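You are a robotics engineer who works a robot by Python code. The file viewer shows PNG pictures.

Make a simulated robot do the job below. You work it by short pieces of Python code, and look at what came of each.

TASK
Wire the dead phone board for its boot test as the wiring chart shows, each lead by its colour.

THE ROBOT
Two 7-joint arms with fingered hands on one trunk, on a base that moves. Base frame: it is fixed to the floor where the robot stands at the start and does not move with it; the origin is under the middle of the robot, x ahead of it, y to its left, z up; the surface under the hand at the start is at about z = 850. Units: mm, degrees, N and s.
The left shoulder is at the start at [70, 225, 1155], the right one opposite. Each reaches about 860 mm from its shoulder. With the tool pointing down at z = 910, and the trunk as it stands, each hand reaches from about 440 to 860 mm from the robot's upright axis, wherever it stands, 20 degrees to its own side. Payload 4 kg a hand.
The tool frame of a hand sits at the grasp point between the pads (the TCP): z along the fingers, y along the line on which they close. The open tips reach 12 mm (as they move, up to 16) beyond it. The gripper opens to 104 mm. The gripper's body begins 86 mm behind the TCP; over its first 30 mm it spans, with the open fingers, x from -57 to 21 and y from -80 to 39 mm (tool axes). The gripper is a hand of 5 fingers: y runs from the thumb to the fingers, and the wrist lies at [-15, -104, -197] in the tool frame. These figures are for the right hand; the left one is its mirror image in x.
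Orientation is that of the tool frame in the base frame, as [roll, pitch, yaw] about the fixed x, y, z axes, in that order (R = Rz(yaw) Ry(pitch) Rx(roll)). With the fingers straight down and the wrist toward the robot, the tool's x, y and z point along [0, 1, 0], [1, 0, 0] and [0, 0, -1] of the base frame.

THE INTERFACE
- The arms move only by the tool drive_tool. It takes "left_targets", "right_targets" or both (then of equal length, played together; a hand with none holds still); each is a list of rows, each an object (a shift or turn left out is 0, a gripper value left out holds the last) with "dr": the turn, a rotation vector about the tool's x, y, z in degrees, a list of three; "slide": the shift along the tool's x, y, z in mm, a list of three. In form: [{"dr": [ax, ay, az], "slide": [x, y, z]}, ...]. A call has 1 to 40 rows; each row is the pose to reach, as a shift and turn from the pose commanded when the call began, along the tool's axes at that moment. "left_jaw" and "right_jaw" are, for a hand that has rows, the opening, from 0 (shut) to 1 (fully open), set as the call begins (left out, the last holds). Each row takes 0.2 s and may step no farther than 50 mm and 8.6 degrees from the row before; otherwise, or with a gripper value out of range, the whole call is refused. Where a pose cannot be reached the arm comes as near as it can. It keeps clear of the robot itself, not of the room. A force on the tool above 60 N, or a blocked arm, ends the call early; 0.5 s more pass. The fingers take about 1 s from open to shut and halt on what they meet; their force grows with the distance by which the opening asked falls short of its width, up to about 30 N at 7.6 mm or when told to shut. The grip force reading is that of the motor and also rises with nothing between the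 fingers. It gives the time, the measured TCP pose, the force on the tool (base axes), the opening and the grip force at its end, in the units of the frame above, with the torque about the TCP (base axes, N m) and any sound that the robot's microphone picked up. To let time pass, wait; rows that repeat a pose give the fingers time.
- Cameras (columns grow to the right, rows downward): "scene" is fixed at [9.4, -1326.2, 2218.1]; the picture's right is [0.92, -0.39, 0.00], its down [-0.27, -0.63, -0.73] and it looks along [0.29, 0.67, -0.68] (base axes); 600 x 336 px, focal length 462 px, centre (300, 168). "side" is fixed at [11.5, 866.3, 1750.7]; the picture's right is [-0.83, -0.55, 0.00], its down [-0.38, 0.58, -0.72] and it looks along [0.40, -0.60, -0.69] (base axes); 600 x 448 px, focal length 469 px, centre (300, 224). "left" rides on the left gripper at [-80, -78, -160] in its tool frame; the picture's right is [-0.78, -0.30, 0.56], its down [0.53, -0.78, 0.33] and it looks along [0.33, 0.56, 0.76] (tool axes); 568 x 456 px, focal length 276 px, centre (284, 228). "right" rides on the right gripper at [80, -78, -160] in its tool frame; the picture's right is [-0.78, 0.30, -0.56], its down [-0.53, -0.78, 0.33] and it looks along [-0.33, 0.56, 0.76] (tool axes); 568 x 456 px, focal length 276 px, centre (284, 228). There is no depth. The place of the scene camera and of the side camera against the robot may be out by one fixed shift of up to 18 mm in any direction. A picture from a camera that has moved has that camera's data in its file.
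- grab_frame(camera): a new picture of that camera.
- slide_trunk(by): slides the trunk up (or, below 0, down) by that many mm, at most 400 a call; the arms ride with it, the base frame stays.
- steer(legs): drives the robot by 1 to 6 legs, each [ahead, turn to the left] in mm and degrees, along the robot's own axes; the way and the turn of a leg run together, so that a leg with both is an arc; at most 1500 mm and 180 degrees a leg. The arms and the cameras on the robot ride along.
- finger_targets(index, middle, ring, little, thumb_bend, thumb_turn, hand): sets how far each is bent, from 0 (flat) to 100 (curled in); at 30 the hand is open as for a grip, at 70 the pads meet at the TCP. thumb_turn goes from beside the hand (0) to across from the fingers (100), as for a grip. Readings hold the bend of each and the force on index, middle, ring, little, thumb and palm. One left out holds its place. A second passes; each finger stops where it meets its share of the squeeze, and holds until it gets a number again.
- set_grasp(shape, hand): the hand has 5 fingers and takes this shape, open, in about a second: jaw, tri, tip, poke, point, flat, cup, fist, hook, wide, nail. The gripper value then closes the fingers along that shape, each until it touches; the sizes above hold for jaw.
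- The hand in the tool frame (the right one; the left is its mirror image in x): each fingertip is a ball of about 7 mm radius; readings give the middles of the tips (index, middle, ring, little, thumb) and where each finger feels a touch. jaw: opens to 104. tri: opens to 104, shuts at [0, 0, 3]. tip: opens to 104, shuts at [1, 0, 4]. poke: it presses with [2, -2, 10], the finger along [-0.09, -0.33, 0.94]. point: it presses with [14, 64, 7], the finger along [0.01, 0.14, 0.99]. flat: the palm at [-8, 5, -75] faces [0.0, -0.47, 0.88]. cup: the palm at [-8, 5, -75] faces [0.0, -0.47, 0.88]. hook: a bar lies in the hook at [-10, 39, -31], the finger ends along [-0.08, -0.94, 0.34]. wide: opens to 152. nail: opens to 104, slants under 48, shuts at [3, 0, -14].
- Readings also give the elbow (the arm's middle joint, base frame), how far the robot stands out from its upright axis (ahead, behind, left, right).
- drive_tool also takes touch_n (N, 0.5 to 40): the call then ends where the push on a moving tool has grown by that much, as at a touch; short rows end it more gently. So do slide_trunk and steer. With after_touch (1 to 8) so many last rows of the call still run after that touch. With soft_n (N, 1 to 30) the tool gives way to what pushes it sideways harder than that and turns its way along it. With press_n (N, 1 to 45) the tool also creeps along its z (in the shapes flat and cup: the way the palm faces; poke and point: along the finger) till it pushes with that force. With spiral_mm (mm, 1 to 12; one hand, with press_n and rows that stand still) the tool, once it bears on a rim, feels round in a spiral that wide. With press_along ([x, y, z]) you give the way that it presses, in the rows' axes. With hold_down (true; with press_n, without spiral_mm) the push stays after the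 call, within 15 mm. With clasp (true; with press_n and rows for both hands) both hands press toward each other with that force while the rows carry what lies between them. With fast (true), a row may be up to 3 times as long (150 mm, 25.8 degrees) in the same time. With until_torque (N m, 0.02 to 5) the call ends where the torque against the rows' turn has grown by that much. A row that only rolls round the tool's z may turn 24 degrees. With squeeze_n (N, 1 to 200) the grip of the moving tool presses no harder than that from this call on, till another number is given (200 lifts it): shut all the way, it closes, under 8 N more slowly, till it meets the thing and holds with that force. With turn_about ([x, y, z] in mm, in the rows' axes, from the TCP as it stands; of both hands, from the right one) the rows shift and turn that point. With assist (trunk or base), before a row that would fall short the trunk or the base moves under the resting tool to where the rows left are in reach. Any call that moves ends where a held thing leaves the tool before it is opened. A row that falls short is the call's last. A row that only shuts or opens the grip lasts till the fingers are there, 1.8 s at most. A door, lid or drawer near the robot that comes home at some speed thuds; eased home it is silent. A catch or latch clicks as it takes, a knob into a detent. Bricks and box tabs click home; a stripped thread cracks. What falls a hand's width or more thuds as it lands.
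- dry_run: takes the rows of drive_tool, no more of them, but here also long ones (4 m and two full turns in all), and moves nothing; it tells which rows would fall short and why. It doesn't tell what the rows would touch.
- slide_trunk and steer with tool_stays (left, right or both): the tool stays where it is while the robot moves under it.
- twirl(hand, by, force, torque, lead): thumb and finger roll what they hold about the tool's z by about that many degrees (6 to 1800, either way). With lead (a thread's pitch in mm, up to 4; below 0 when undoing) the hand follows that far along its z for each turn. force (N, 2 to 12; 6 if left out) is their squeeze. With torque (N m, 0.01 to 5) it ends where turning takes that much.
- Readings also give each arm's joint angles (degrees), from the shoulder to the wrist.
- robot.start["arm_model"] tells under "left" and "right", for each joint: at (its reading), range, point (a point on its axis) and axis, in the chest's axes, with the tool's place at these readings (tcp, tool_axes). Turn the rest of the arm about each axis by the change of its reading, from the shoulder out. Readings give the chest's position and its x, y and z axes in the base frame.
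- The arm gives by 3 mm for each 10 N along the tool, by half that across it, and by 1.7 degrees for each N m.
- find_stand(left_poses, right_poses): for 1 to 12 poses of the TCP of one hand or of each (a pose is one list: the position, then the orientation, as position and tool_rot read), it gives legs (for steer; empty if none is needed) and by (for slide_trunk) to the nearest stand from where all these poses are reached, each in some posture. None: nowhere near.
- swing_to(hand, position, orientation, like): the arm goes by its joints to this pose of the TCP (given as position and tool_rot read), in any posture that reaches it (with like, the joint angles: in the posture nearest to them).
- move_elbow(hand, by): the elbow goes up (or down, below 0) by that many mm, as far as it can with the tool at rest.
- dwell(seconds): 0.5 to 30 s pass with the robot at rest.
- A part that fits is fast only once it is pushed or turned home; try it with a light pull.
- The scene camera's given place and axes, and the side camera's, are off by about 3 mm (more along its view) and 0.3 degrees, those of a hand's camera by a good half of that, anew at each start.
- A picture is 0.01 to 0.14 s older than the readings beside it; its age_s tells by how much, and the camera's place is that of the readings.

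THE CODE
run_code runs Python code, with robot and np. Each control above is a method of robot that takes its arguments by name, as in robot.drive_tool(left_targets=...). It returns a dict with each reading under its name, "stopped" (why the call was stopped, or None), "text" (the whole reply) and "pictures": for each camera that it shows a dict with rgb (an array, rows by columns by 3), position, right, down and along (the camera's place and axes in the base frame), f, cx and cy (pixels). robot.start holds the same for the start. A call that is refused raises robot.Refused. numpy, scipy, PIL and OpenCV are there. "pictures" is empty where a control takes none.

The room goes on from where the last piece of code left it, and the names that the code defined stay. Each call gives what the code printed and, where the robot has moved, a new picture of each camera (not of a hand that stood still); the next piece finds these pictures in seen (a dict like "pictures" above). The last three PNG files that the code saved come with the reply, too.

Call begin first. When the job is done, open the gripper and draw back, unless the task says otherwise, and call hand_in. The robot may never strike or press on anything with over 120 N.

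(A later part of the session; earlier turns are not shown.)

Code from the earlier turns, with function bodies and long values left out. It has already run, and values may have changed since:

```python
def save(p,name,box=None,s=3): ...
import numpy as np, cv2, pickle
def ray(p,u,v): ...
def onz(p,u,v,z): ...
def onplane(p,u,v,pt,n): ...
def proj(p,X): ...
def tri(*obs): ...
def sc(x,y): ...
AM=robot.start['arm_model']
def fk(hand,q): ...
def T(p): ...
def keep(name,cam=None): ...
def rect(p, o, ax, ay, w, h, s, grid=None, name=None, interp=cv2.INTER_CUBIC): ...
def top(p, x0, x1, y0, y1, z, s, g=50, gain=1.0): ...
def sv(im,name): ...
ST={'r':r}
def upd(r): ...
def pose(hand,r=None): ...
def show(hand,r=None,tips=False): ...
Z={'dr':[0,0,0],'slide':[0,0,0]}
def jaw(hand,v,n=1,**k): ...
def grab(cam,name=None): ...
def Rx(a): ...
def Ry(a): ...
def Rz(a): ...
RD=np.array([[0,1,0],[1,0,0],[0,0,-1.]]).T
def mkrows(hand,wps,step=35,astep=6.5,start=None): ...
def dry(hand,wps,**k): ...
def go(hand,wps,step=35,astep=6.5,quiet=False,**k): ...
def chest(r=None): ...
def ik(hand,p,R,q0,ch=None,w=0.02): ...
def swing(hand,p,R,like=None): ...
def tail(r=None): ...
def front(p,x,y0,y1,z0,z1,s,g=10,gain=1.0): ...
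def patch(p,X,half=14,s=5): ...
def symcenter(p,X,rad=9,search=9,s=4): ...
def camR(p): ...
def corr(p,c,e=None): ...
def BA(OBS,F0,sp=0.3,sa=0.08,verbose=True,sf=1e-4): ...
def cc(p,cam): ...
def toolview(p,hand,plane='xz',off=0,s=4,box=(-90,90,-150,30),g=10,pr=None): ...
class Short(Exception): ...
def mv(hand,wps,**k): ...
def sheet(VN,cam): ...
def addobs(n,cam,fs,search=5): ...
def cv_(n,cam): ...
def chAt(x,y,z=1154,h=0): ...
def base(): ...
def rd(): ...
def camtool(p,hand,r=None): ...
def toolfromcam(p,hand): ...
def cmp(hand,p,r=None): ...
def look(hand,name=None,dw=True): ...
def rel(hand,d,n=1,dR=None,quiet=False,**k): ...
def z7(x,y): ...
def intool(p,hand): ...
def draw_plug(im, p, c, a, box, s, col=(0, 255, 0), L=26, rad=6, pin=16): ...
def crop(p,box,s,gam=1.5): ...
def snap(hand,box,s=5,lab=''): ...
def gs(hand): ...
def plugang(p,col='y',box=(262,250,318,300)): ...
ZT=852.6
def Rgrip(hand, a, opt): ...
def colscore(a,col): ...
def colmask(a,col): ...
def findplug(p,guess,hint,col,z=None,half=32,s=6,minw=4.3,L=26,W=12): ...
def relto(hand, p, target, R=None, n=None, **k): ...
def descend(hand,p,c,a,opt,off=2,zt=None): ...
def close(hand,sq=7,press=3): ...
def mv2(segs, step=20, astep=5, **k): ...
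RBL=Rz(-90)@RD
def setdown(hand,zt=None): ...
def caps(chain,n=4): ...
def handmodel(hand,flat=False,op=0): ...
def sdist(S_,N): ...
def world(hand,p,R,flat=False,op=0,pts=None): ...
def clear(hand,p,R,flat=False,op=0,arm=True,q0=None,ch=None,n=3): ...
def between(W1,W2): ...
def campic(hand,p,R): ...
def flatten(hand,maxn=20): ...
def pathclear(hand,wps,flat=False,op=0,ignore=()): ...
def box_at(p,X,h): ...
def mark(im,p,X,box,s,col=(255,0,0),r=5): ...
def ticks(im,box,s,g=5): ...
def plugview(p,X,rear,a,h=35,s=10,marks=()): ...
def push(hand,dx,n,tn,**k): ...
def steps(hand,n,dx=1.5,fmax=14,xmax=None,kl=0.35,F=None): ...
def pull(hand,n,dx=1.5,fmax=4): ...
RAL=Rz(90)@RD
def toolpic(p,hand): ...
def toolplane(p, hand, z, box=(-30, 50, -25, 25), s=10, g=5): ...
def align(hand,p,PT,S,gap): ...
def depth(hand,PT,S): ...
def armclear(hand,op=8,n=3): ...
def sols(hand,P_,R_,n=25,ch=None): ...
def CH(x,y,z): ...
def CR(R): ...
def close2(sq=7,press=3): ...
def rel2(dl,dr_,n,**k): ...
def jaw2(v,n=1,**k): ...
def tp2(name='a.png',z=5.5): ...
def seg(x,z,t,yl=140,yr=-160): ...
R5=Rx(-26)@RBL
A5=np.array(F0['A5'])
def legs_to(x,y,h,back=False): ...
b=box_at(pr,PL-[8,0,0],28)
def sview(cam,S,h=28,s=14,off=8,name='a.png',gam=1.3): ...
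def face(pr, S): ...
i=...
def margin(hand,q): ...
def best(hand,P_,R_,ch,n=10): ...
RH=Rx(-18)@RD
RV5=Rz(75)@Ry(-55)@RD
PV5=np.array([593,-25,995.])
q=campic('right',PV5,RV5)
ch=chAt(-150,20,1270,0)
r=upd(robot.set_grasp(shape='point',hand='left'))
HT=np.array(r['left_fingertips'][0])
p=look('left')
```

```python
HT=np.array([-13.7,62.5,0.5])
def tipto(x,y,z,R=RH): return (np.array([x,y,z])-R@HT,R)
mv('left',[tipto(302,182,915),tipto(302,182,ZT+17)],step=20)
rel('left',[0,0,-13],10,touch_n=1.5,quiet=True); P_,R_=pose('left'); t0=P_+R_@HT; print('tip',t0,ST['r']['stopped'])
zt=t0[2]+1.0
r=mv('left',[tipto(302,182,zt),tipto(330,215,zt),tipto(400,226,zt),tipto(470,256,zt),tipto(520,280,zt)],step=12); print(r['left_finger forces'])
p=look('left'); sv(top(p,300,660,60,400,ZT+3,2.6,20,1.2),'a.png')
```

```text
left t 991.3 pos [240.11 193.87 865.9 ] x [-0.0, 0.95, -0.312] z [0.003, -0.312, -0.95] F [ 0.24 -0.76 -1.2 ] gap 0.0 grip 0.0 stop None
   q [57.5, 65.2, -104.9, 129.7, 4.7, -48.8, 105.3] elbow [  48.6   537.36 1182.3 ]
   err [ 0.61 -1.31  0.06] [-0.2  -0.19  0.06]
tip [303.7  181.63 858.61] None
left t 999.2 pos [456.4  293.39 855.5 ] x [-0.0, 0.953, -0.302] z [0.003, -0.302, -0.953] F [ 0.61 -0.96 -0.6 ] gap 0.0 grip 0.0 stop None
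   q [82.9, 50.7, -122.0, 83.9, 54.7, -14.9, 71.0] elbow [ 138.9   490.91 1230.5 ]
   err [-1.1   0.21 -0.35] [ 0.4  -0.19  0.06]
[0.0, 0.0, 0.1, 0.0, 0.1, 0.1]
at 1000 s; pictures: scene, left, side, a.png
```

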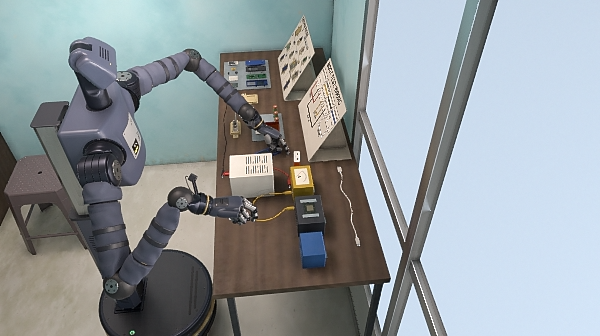

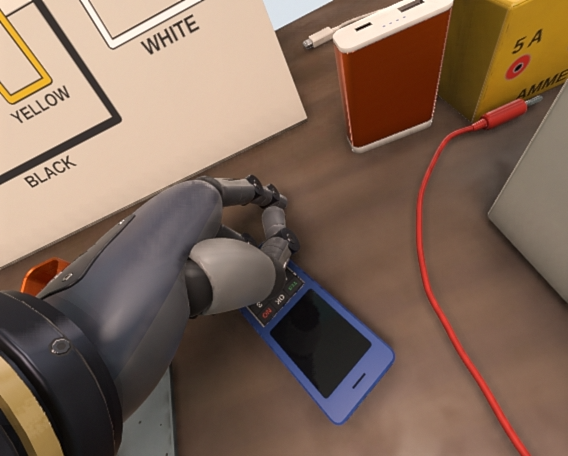

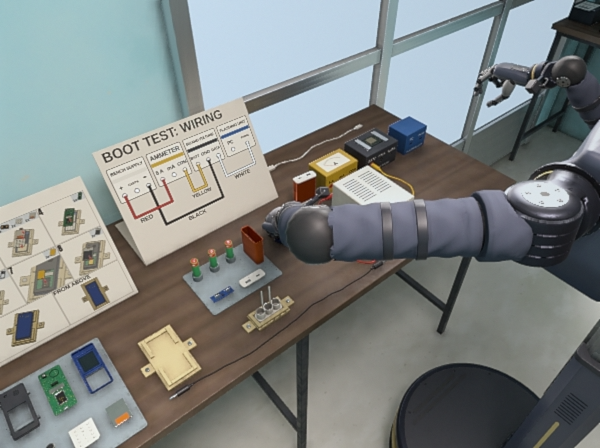

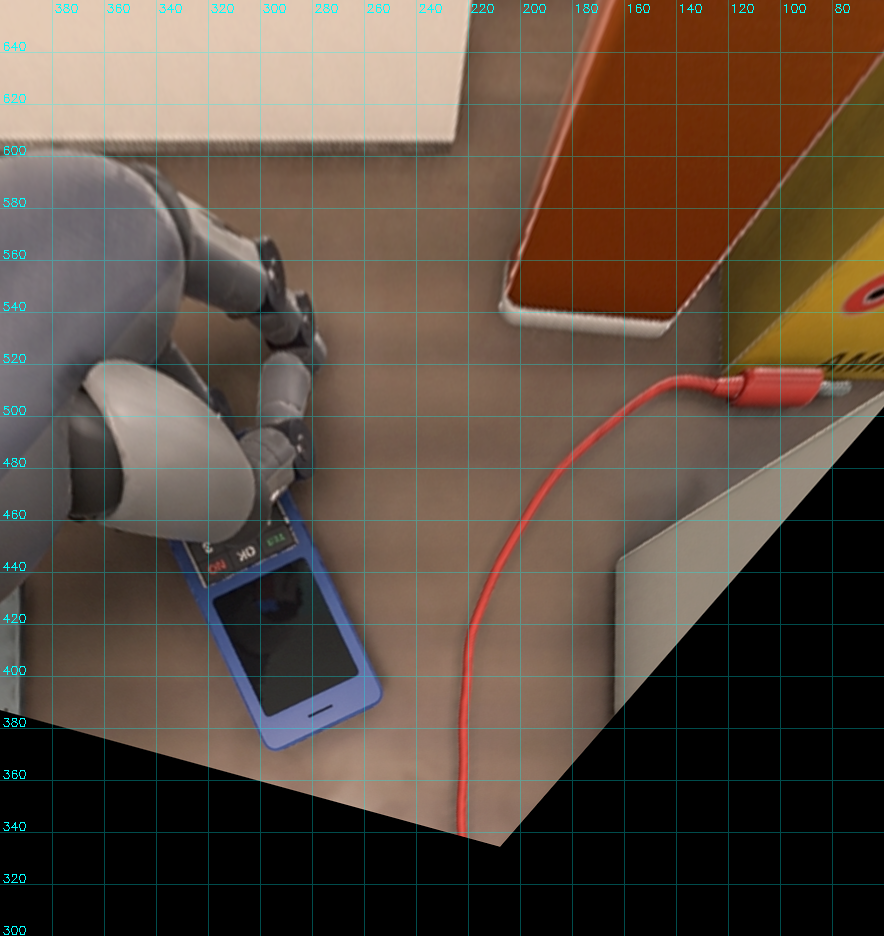

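```python
mv('left',[tipto(515,275,905),tipto(440,215,905),tipto(432,190,890),tipto(432,190,ZT+13)],step=20)
rel('left',[0,0,-14],12,touch_n=1.5,quiet=True); P_,R_=pose('left'); t0=P_+R_@HT; print('tip',t0,ST['r']['stopped'],ST['r']['left_finger forces'],ST['r']['left_fingertips'][0])
zt=t0[2]
r=mv('left',[tipto(450,235,zt),tipto(500,268,zt),tipto(535,290,zt)],step=10,press_n=1.2); print(r['left_finger forces'],r['left_fingertips'][0])
p=look('left'); sv(top(p,300,660,60,400,ZT+3,2.6,20,1.2),'a.png')
```

```text
left t 1002.7 pos [369.46 201.27 862.1 ] x [0.002, 0.951, -0.309] z [-0.004, -0.309, -0.951] F [ 0.23  0.6  -0.2 ] gap 0.0 grip 0.1 stop None
   q [71.8, 54.5, -108.4, 107.4, 25.8, -36.0, 94.7] elbow [ 112.94  502.31 1197.8 ]
   err [-0.04 -1.91  0.26] [ 0.    0.19 -0.16]
tip [431.65 189.01 855.75] stopped in row 11 (left hand): the force on the tool changed by as much as was asked; the commanded pose now lies on the row's line, as far along as the tool got [0.8, 0.1, 0.0, 0.1, 0.1, 0.0] [-13.9, 63.3, -0.1]
left t 1009.0 pos [473.13 301.54 849.5 ] x [0.003, 0.951, -0.309] z [-0.003, -0.309, -0.951] F [ 1.13 -0.28  0.8 ] gap 0.0 grip 0.1 stop None
   q [87.7, 45.6, -132.3, 77.8, 67.5, -7.7, 65.0] elbow [ 158.72  471.32 1241.9 ]
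   err [ 0.63 -1.64 -2.5 ] [ 0.    0.1  -0.23]
[0.6, 0.0, 0.0, 0.0, 0.0, 0.0] [-13.1, 67.5, -1.4]
at 1010 s; pictures: scene, left, side, a.png
```

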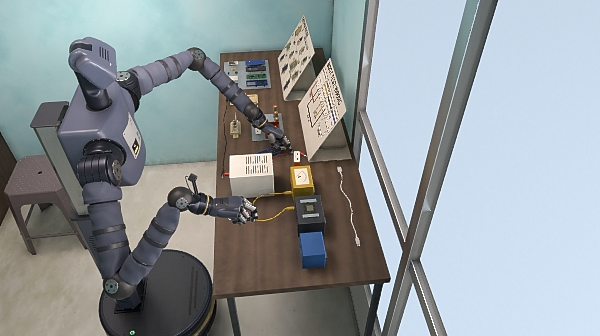

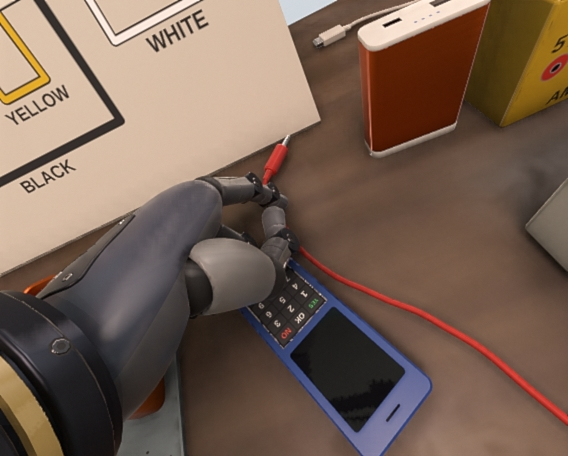

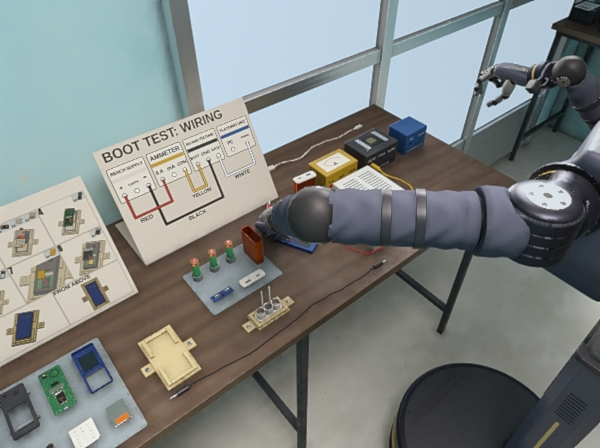

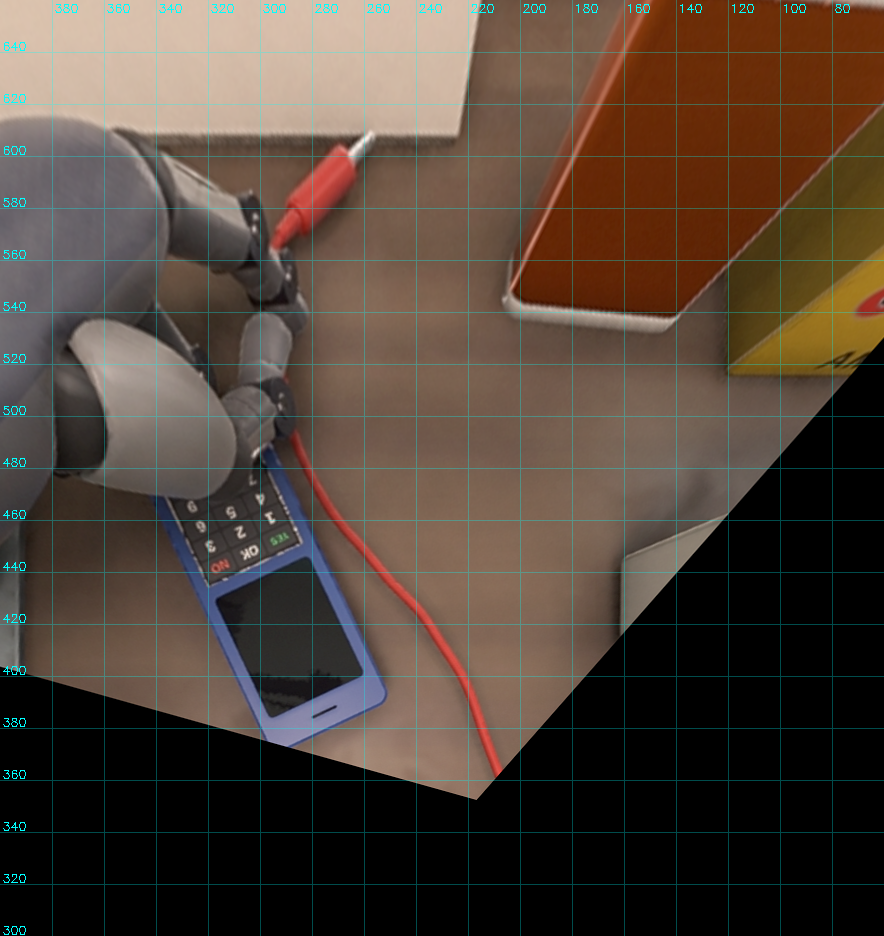

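```python
rel('left',[0,-4,6],1,quiet=True)
mv('left',[tipto(535,285,885),tipto(528,324,885),tipto(528,324,ZT+11)],step=15)
rel('left',[0,0,-14],12,touch_n=1.5,quiet=True); P_,R_=pose('left'); t0=P_+R_@HT; print('tip',t0,ST['r']['stopped'],ST['r']['left_finger forces'])
zt=t0[2]
r=mv('left',[tipto(520,285,zt),tipto(505,245,zt)],step=10,press_n=1.2); print(r['left_finger forces'],r['left_fingertips'][0])
p=look('left'); sv(top(p,300,660,60,400,ZT+3,2.6,20,1.2),'a.png')
```

```text
left t 1012.4 pos [466.29 337.64 860.4 ] x [-0.007, 0.952, -0.307] z [0.004, -0.307, -0.952] F [-1.1   0.18 -0.3 ] gap 95.8 grip 0.1 stop None
   q [81.8, 53.0, -120.2, 78.0, 83.2, -12.8, 40.2] elbow [ 124.51  497.43 1227.1 ]
   err [0.79 0.45 0.56] [ 0.1  -0.09  0.43]
tip [529.16 325.02 854.96] stopped in row 10 (left hand): the force on the tool changed by as much as was asked; the commanded pose now lies on the row's line, as far along as the tool got [0.7, 0.1, 0.0, 0.0, 0.0, 0.0]
left t 1017.4 pos [441.19 256.82 854.  ] x [0.002, 0.952, -0.307] z [-0.001, -0.307, -0.952] F [0.45 0.24 1.1 ] gap 0.0 grip 0.1 stop None
   q [71.2, 52.2, -105.1, 88.9, 46.5, -24.5, 71.6] elbow [ 124.67  494.55 1194.  ]
   err [-1.31 -1.37  2.8 ] [ 0.1 -0.  -0.1]
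[0.0, 0.0, 0.0, 0.0, 0.1, 0.0] [-14.8, 63.4, -0.3]
at 1018 s; pictures: scene, left, side, a.png
```

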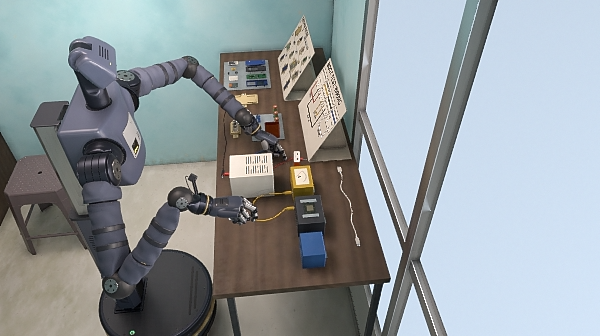

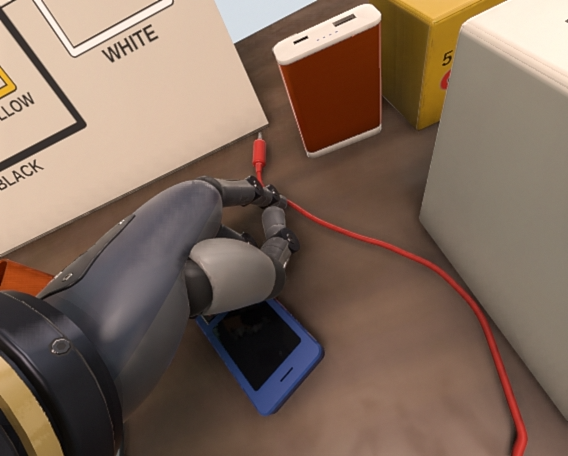

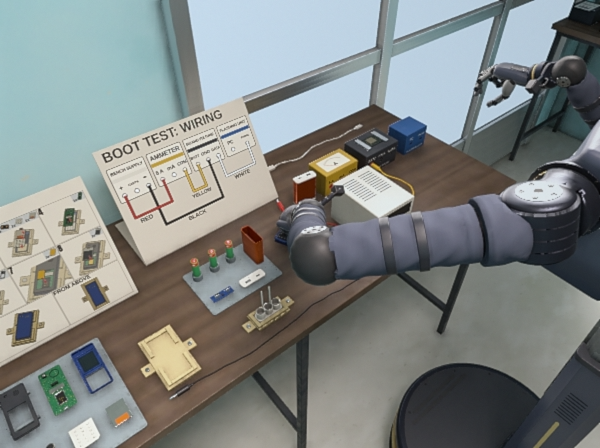

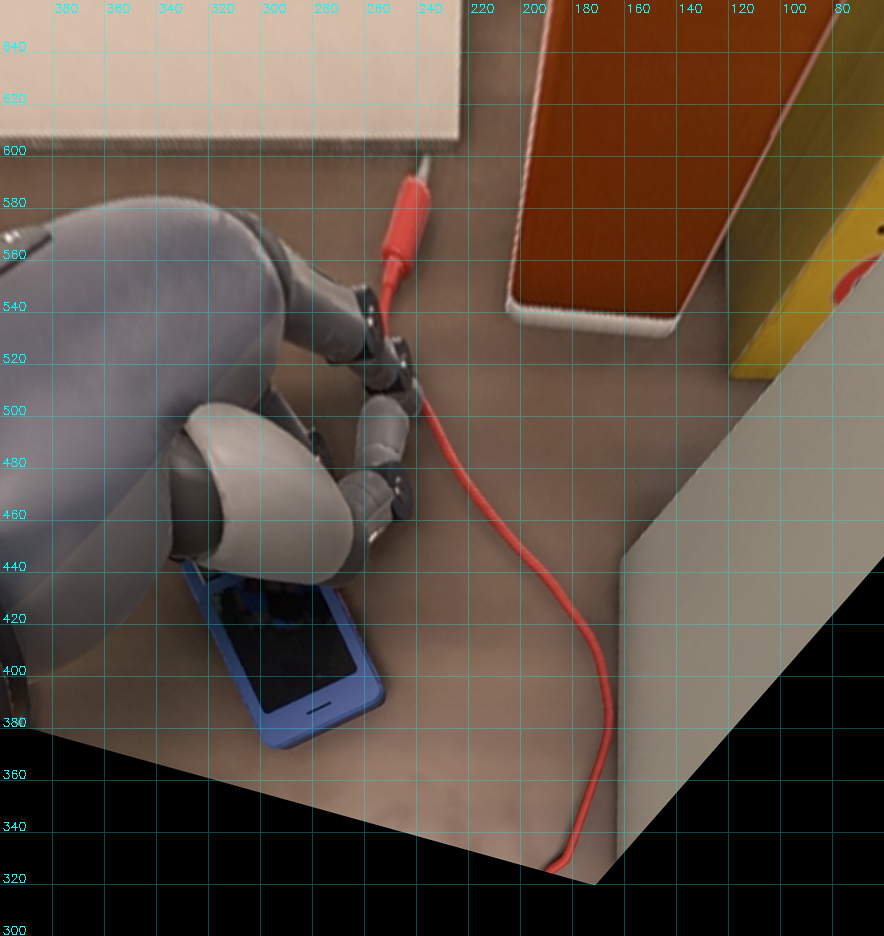

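```python
RH2=Rx(-24)@RD; RH3=Rx(-8)@RD
rel('left',[0,4,6],1,quiet=True)
mv('left',[tipto(510,252,885),tipto(574,240,885,RH2),tipto(574,226,880,RH2),tipto(574,226,ZT+11,RH2)],step=15)
rel('left',[0,0,-14],12,touch_n=1.5,quiet=True); P_,R_=pose('left'); t0=P_+R_@HT; print('tip',t0,ST['r']['stopped'],ST['r']['left_finger forces'])
zt=t0[2]+1.5
r=mv('left',[tipto(568,260,zt,RH2),tipto(555,300,zt,RH),tipto(545,325,zt,RH3)],step=8); print(r['left_finger forces'],r['left_fingertips'][0])
p=look('left'); sv(top(p,300,660,100,440,ZT+3,2.6,20,1.2),'a.png')
```

```text
left t 1022.3 pos [512.05 238.14 860.4 ] x [-0.002, 0.914, -0.407] z [0.004, -0.407, -0.914] F [-0.04 -0.22  0.1 ] gap 0.0 grip 0.1 stop None
   q [76.0, 40.8, -111.6, 69.6, 83.6, -14.3, 44.5] elbow [ 171.14  448.27 1197.9 ]
   err [ 0.55 -0.58  1.92] [ 0.   -0.18  0.18]
tip [575.11 226.78 855.21] stopped in row 11 (left hand): the force on the tool changed by as much as was asked; the commanded pose now lies on the row's line, as far along as the tool got [0.1, 0.0, 0.1, 0.0, 0.0, 0.1]
left t 1028.4 pos [482.25 336.85 854.  ] x [-0.002, 0.99, -0.139] z [-0.007, -0.139, -0.99] F [-0.49  0.9   0.4 ] gap 0.0 grip 0.0 stop None
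   q [79.3, 49.7, -114.3, 76.9, 61.9, -23.3, 53.9] elbow [ 141.69  486.65 1217.2 ]
   err [-0.25 -1.79 -1.3 ] [-0.    0.4   0.04]
[0.4, 0.1, 0.0, 0.1, 0.0, 0.1] [-14.7, 62.7, 0.3]
at 1029 s; pictures: scene, left, side, a.png
```

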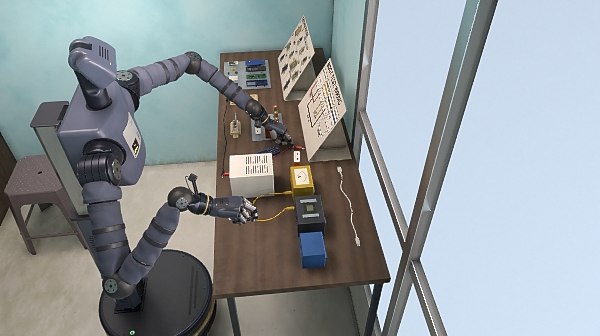

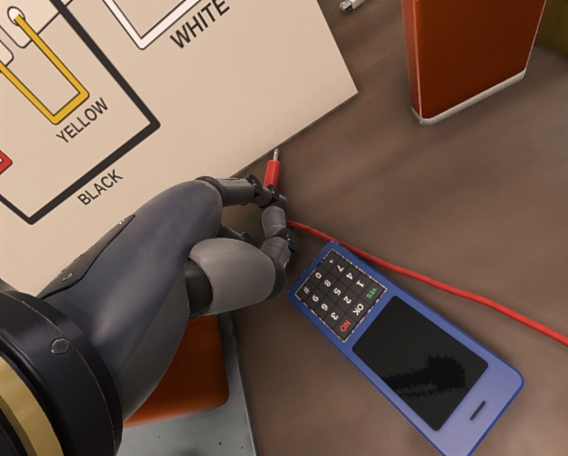

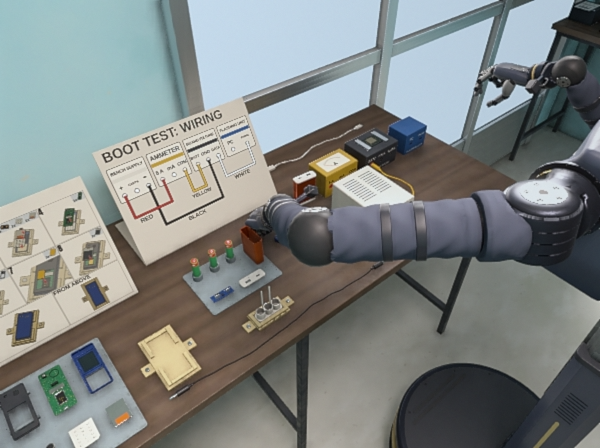

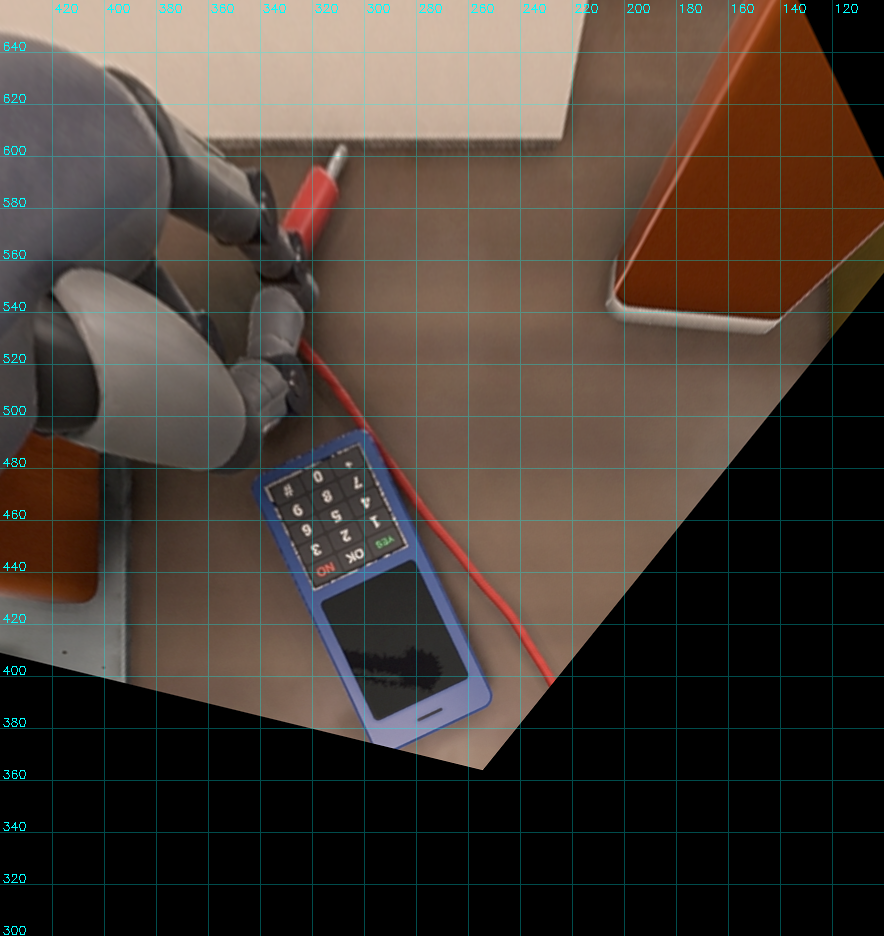

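```python
rel('left',[0,-3,8],1,quiet=True)
mv('left',[((450,310,930),RD),((380,300,1000),RD)])
r=upd(robot.set_grasp(shape='tri',hand='left')); jaw('left',0.27,squeeze_n=200)
r=upd(robot.steer(legs=[[122,0]])); print(r['stopped'],base(),chest()[0])
c2=np.array([578,322.]); a2=np.array([0.89,-0.45]); Rg=Rgrip('left',a2,'A')
print(clear('left',np.r_[c2,ZT+11],Rg,op=8,n=5)[:3])
mv('left',[((545,320,960),Rz(35)@RD),((562,330,915),Rg)]); print(armclear('left'))
p=look('left'); c2,a2,v=findplug(p,c2,a2,'r'); sv(v,'a.png')
```

```text
left t 1031.5 pos [ 379.89  299.62 1001.9 ] x [0.005, 1.0, 0.0] z [0.01, -0.0, -1.0] F [-0.21 -1.01 -0.5 ] gap 95.8 grip 0.1 stop None
   q [94.6, 65.6, -109.4, 117.2, 49.5, -55.6, 66.5] elbow [  72.05  536.39 1276.4 ]
   err [-0.11 -0.38  1.9 ] [-0.  -0.6 -0.3]
None [-23.94  19.36  -0.1 ] [ -23.82   20.34 1270.8 ]
([(-0.7, 'index', 'chart0'), (0.0, 'index', 'table'), (20.4, 'index', 'chart1'), (41.6, 'cam', 'chart2'), (44.3, 'cam', 'chart3')], [77.0, 36.0, -107.0, 80.0, 48.0, -80.0, 121.0], np.float64(0.0))
left t 1038.5 pos [558.87 329.92 916.2 ] x [-0.894, 0.448, 0.002] z [-0.002, -0.001, -1.0] F [-0.38  0.2  -0.1 ] gap 27.3 grip 0.1 stop None
   q [82.0, 41.9, -105.6, 90.1, 50.1, -86.5, 120.7] elbow [ 294.69  453.76 1225.2 ]
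   err [-3.13 -0.08  1.2 ] [-0.04  0.13  0.22]
[(32.1, 'index', 'chart0'), (42.3, 'little', 'case'), (42.6, 'index', 'chart1')]
plug [569.5  317.01] dir -25.8 len 26.8 w 11.8
at 1039 s; pictures: scene, right, left, side, a.png
```

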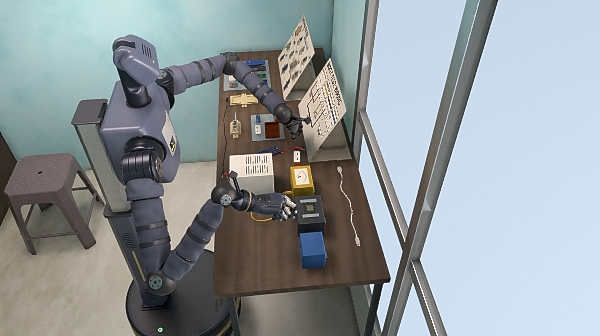

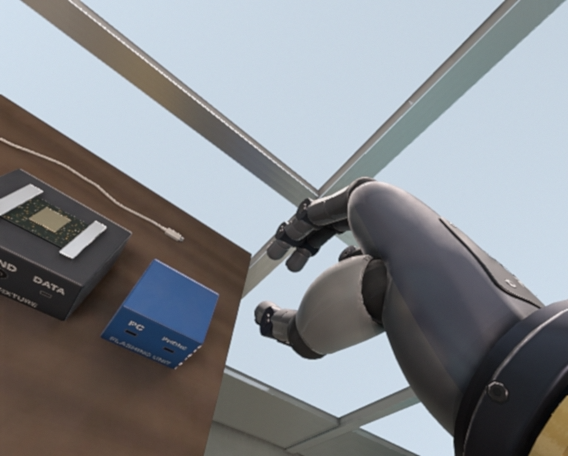

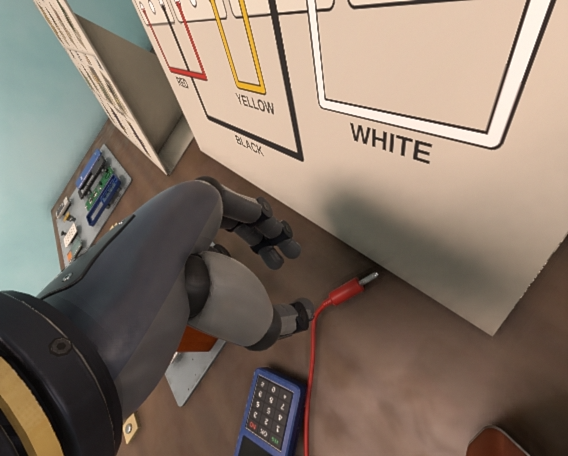

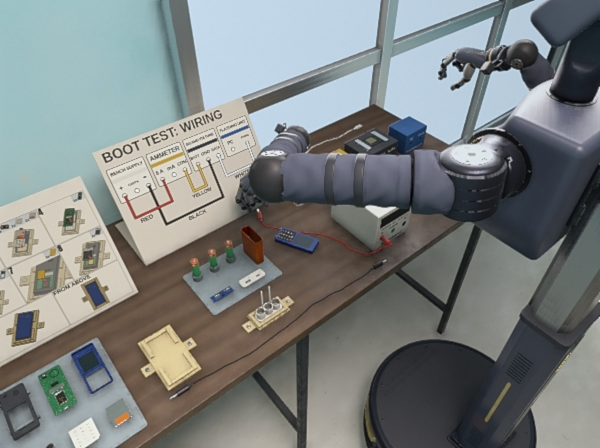

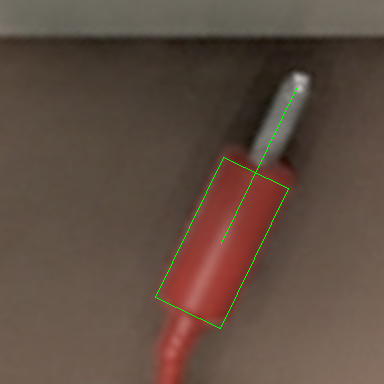

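```python
descend('left',p,c2,a2,'A',off=1); close('left'); rel('left',[0,0,12],2,quiet=True); gs('left')
mv('left',[((538,320,ZT+22),Rz(8)@RAL)],step=10,astep=6)
setdown('left'); rel('left',[0,0,45],3,quiet=True)
p=look('left'); c2,a2,v=findplug(p,(538,320),(1,0),'r'); sv(v,'a.png')
```

```text
target [568.6  317.45] at [569.73 317.59 862.9 ]
t 1042.8 gap 27.1 grip 0.1 ff [0.0, 0.0, 0.1, 0.1, 0.2, 0.0] tips [-7.2, 20.8, 3.8] [8.4, 21.4, 4.3] [0.4, -23.0, 3.8] touch None stopped in row 9 (left hand): the force on the tool changed by as much as was asked; the commanded pose now lies on the row's line, as far along as the tool got
t 1046.2 gap 6.5 grip 6.7 ff [3.0, 4.7, 0.1, 0.0, 8.3, 0.0] tips [-7.9, 9.7, 3.9] [9.1, 7.4, 4.2] [-0.1, -12.9, 2.6] touch [[-8.8, 3.9, 4.6], [7.7, 2.6, 5.2], None, None, [-0.3, -8.3, 4.6]] None
t 1047.0 gap 6.2 grip 7.2 ff [2.6, 3.9, 0.1, 0.0, 6.1, 0.0] tips [-7.9, 9.7, 3.9] [9.1, 7.4, 4.2] [-0.1, -12.9, 2.6] touch [[-8.7, 4.4, 5.6], [7.7, 2.8, 5.3], None, None, [0.2, -7.8, 5.4]] None
left t 1048.6 pos [538.74 319.25 873.5 ] x [-0.99, -0.144, -0.002] z [0.002, -0.001, -1.0] F [ 0.76 -0.08 -0.7 ] gap 6.2 grip 7.3 stop None
   q [73.3, 32.1, -98.8, 74.6, 59.0, -99.7, 145.7] elbow [ 322.47  402.92 1183.3 ]
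   err [ 0.74 -0.75 -1.1 ] [-0.08 -0.11  0.3 ]
down at [538.32 320.59 862.7 ]
t 1052.8 gap 27.8 grip 0.0 ff [0.0, 0.0, 0.0, 0.0, 0.0, 0.1] tips [-9.4, 21.6, 3.9] [8.7, 20.0, 3.5] [-0.3, -22.3, 2.4] touch None None
plug [539.07 316.41] dir 6.8 len 26.5 w 11.9
at 1055 s; pictures: scene, left, side, a.png
```

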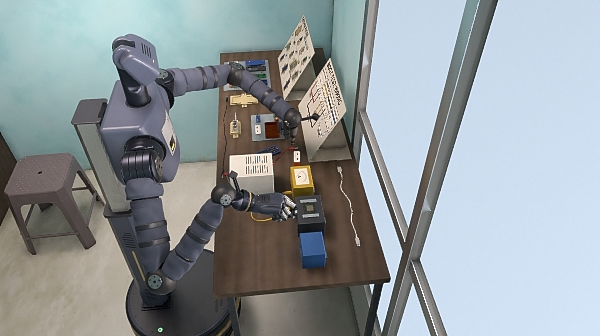

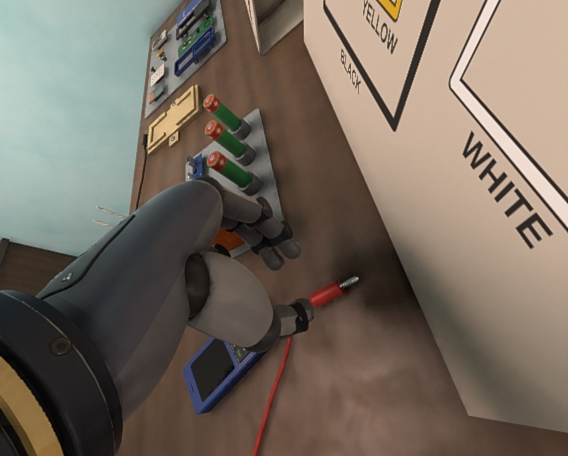

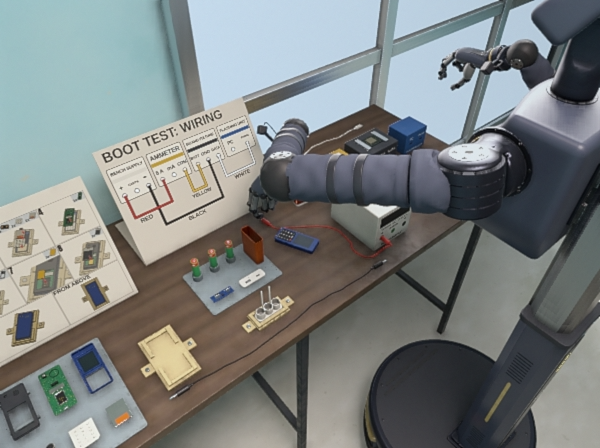

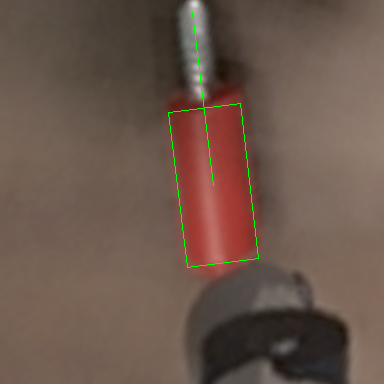

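```python
Rg=Rgrip('left',a2,'B')
wps=[((520,315,1000),Rz(60)@RD),((520,315,1010),RD),((530,320,1000),Rz(-50)@RD),((535,322,985),Rg)]
print(pathclear('left',wps,op=8))
mv('left',wps,astep=8)
for i in range(7):
    r=upd(robot.finger_targets(ring=0,little=0,index=60,middle=60,thumb_bend=60,hand='left')); b=r['left_bend']
    if max(b[2:4])<10: break
print(i,b,r['left_fingertips'])
show('right'); print(clear('right',PV5,RV5,op=8,q0=[65,34,-91,62,12,50,57])[:3])
wps=[((500,-200,1060),Rz(35)@Ry(-50)@RD),(PV5,RV5)]
print(pathclear('right',wps,op=8)); mv('right',wps,astep=7); print(armclear('right'))
im=sview('right',A5,h=45,s=9,off=20)
```

```text
[(34.0, 'middle', 'case'), (83.5, 'middle', 'case'), (80.1, 'thumb', 'case'), (70.4, 'thumb', 'case')]
Traceback (most recent call last):
  File "code161", line 4, in <module>
    mv('left',wps,astep=8)
    ~~^^^^^^^^^^^^^^^^^^^^
  File "code17", line 7, in mv
    raise Short(d['text'].split('\n')[0])
Short: left hand would fall short: row 25 (row 25: joint 3, 7 at its end (1 is at the shoulder); short by 2.0 mm and 123.0 degrees; another posture of the arm reaches the last pose; with assist the robot looks for a place from which the rows are in reach)
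at 1055 s; pictures: scene, side
```

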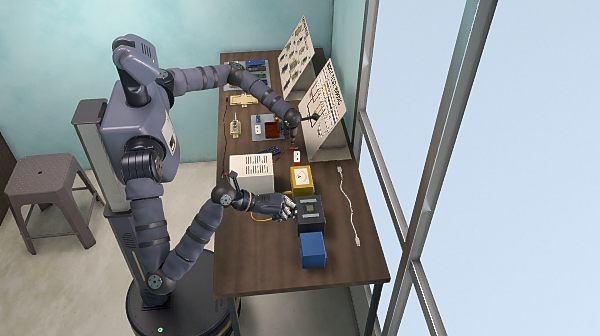

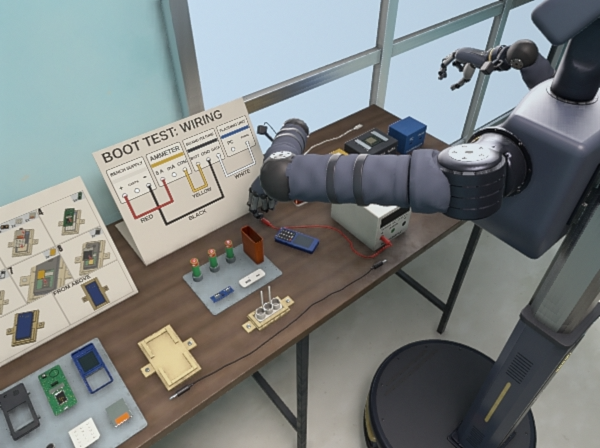

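```python
mv('left',wps[:2],astep=8)
r=upd(robot.move_elbow(hand='left',by=-130)); show('left'); print(armclear('left'))
print(dry('left',wps[2:],astep=8)['text'][:250])
mv('left',wps[2:],astep=8); print(armclear('left'))
for i in range(7):
    r=upd(robot.finger_targets(ring=0,little=0,index=60,middle=60,thumb_bend=60,hand='left')); b=r['left_bend']
    if max(b[2:4])<10: break
print(i,b,r['left_fingertips'])
show('right'); print(clear('right',PV5,RV5,op=8,q0=[65,34,-91,62,12,50,57])[:3])
wps=[((500,-200,1060),Rz(35)@Ry(-50)@RD),(PV5,RV5)]
print(pathclear('right',wps,op=8)); mv('right',wps,astep=7); print(armclear('right'))
im=sview('right',A5,h=45,s=9,off=20)
```

```text
left t 1057.6 pos [ 519.31  316.03 1008.7 ] x [-0.0, 1.0, 0.002] z [0.005, 0.002, -1.0] F [ 0.47 -0.17  0.1 ] gap 27.9 grip 0.2 stop None
   q [90.1, 66.3, -102.4, 113.2, 52.6, -55.9, 60.2] elbow [ 194.    542.01 1266.4 ]
   err [-0.69  1.03 -1.3 ] [ 0.1 -0.3 -0. ]
left t 1059.5 pos [ 519.03  316.25 1008.6 ] x [-0.0, 1.0, -0.0] z [-0.003, -0.0, -1.0] F [-0.5   0.26 -0.1 ] gap 27.9 grip 0.0 stop None
   q [41.2, 57.9, -40.4, 113.0, 45.5, -75.8, 41.8] elbow [ 174.88  517.62 1141.1 ]
[(97.9, 'middle', 'case'), (102.5, 'middle', 'chart2'), (107.5, 'middle', 'chart3')]
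every row is in reach
left fingertips at the last pose, as now bent (base frame): [[594.0, 128.0, 982.0], [611.0, 125.0, 982.0], [632.0, 150.0, 1041.0], [643.0, 149.0, 1048.0], [611.0, 169.0, 983.0]]
left t 1062.3 pos [536.27 321.1  984.9 ] x [0.994, 0.111, 0.002] z [0.002, -0.005, -1.0] F [-0.27  0.54  0.4 ] gap 27.9 grip 0.1 stop None
   q [52.4, 47.8, -41.9, 74.2, 96.3, -85.8, -68.5] elbow [ 234.19  480.9  1139.  ]
   err [ 1.27 -0.9  -0.1 ] [-0.29 -0.13 -0.4 ]
[(71.5, 'thumb', 'case'), (85.1, 'little', 'chart2'), (89.5, 'middle', 'bank')]
6 [60.0, 60.0, 35.0, 55.0, 60.0, 100.0] [[-5.6, 19.5, 4.3], [11.6, 19.8, 3.8], [28.5, 55.1, -7.0], [42.3, 30.2, -19.4], [0.0, -21.5, 3.2]]
right t 1071.3 pos [ 463.37 -298.3  1108.6 ] x [-0.023, 1.0, 0.003] z [0.424, 0.013, -0.906] F [-0.07 -0.13  0.5 ] gap 28.4 grip 0.1 stop None
   q [4.7, 45.3, 11.2, 138.0, 34.6, -76.7, 26.0] elbow [  86.13 -443.66 1041.3 ]
([(32.0, 'thumb', 'clamps'), (39.9, 'thumb', 'fixture'), (44.3, 'thumb', 'ammeter')], [64.0, 35.0, -91.0, 64.0, 12.0, 48.0, 56.0], np.float64(0.0))
[(110.0, 'thumb', 'flash'), (32.0, 'thumb', 'clamps')]
right t 1074.3 pos [592.75 -22.97 994.9 ] x [-0.969, 0.249, -0.0] z [0.204, 0.793, -0.574] F [-1.    0.53  0.5 ] gap 28.4 grip 0.1 stop None
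   q [35.9, 18.3, -24.2, 64.0, 119.0, -62.9, -87.8] elbow [ 246.17 -301.43 1022.5 ]
   err [-0.25  2.03 -0.1 ] [-0.  -0.   0.6]
[(32.5, 'thumb', 'clamps'), (39.8, 'thumb', 'fixture'), (43.1, 'thumb', 'ammeter')]
S [ 91.78 285.34] dX [1.19 0.4 ] dY [ 0.13 -0.53] dZ [ 0.65 -0.93]
at 1074 s; pictures: scene, right, left, side, a.png
```

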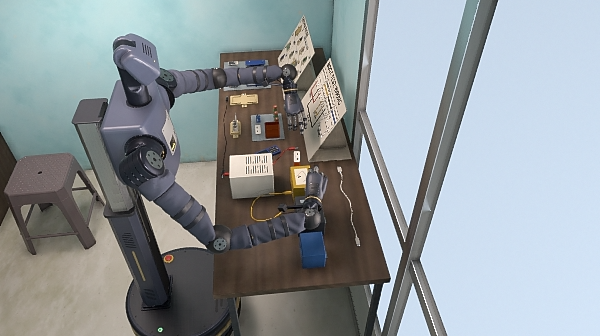

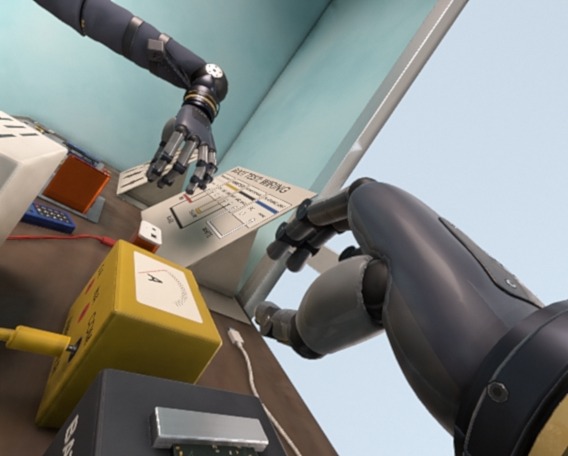

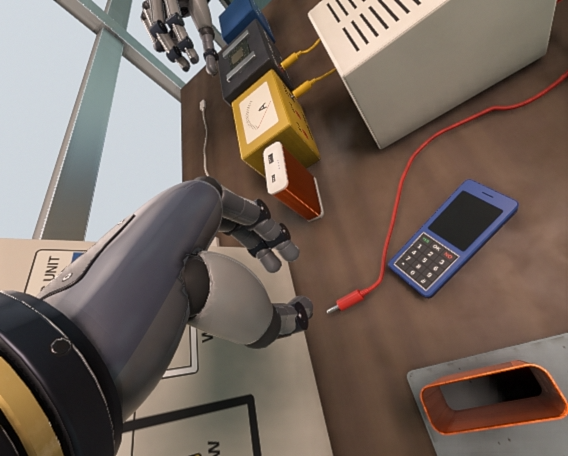

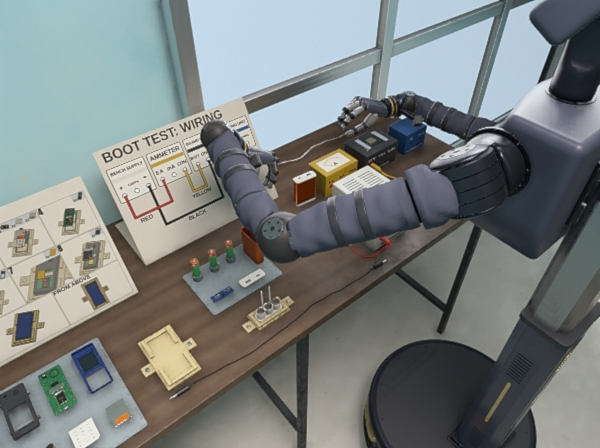

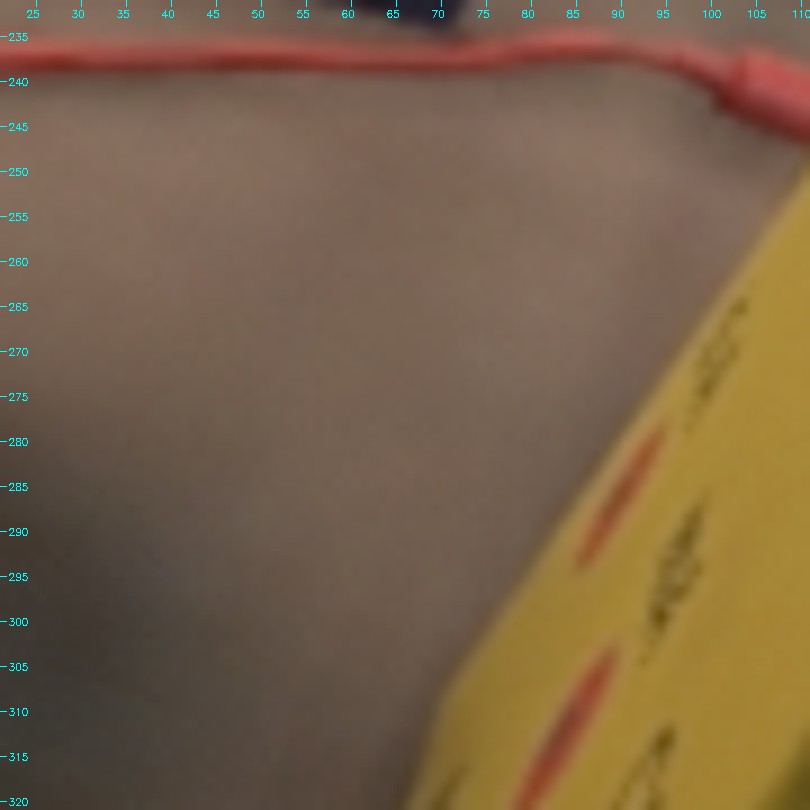

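```python
r=upd(robot.drive_tool(left_targets=[Z],squeeze_n=200))
for i in range(6):
    r=upd(robot.finger_targets(ring=0,little=0,hand='left')); b=r['left_bend']
    if max(b[2:4])<12: break
print(i,b,r['left_fingertips'])
r=upd(robot.drive_tool(left_targets=[Z],squeeze_n=8))
p=look('left'); c2,a2,v=findplug(p,c2,a2,'r'); Rg=Rgrip('left',a2,'B')
relto('left',p,[c2[0]+12,c2[1],ZT+62],Rg)
p=look('left'); c2,a2,v=findplug(p,c2,a2,'r'); sv(v,'b.png')
print(clear('left',np.r_[c2,ZT+11],Rgrip('left',a2,'B'),flat=True,op=8,arm=False,n=4)[0])
descend('left',p,c2,a2,'B',off=3.0)
p=look('left',dw=False); sv(toolplane(p,'left',4.8,box=(-45,35,-25,25),s=10),'a.png'); show('left',tips=True)
```

```text
0 [60.0, 60.0, 0.0, 0.0, 48.0, 100.0] [[-5.6, 19.5, 4.3], [11.6, 19.8, 3.8], [31.5, 97.2, -23.7], [53.4, 76.2, -37.0], [0.0, -21.5, 3.2]]
plug [541.2  316.02] dir 7.1 len 28.0 w 11.4
plug [540.8  316.11] dir 7.5 len 28.0 w 11.6
[(0.0, 'index', 'table'), (1.2, 'little', 'chart0'), (24.3, 'little', 'chart1'), (29.1, 'index', 'phone')]
target [537.83 315.71] at [538.76 315.48 862.8 ]
t 1082.0 gap 27.3 grip 0.1 ff [0.0, 0.1, 0.0, 0.0, 0.4, 0.0] tips [-5.6, 19.5, 4.3] [11.6, 19.8, 3.8] [-0.2, -22.3, 3.1] touch [None, None, None, None, [-4.1, -25.3, 11.6]] stopped in row 8 (left hand): the force on the tool changed by as much as was asked; the commanded pose now lies on the row's line, as far along as the tool got
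left t 1082.0 pos [538.76 315.48 862.8 ] x [0.991, 0.132, -0.002] z [-0.002, 0.005, -1.0] F [ 0.79  0.14 -0.3 ] gap 27.3 grip 0.1 stop stopped in row 8 (left hand): the force on the tool changed by as much as was asked; the commanded pose now lies on the row's line, as far along as the tool got
   q [45.0, 41.8, -45.1, 63.2, 93.0, -75.7, -79.1] elbow [ 233.06  452.58 1097.  ]
   tips [[-5.6, 19.5, 4.3], [11.6, 19.8, 3.8], [31.5, 97.2, -23.7], [53.4, 76.2, -37.0], [-0.2, -22.3, 3.1]] bend [60.0, 60.0, 0.0, 0.0, 48.0, 100.0] ff [0.0, 0.1, 0.0, 0.0, 0.4, 0.0]
at 1082 s; pictures: scene, left, side, b.png, a.png
```

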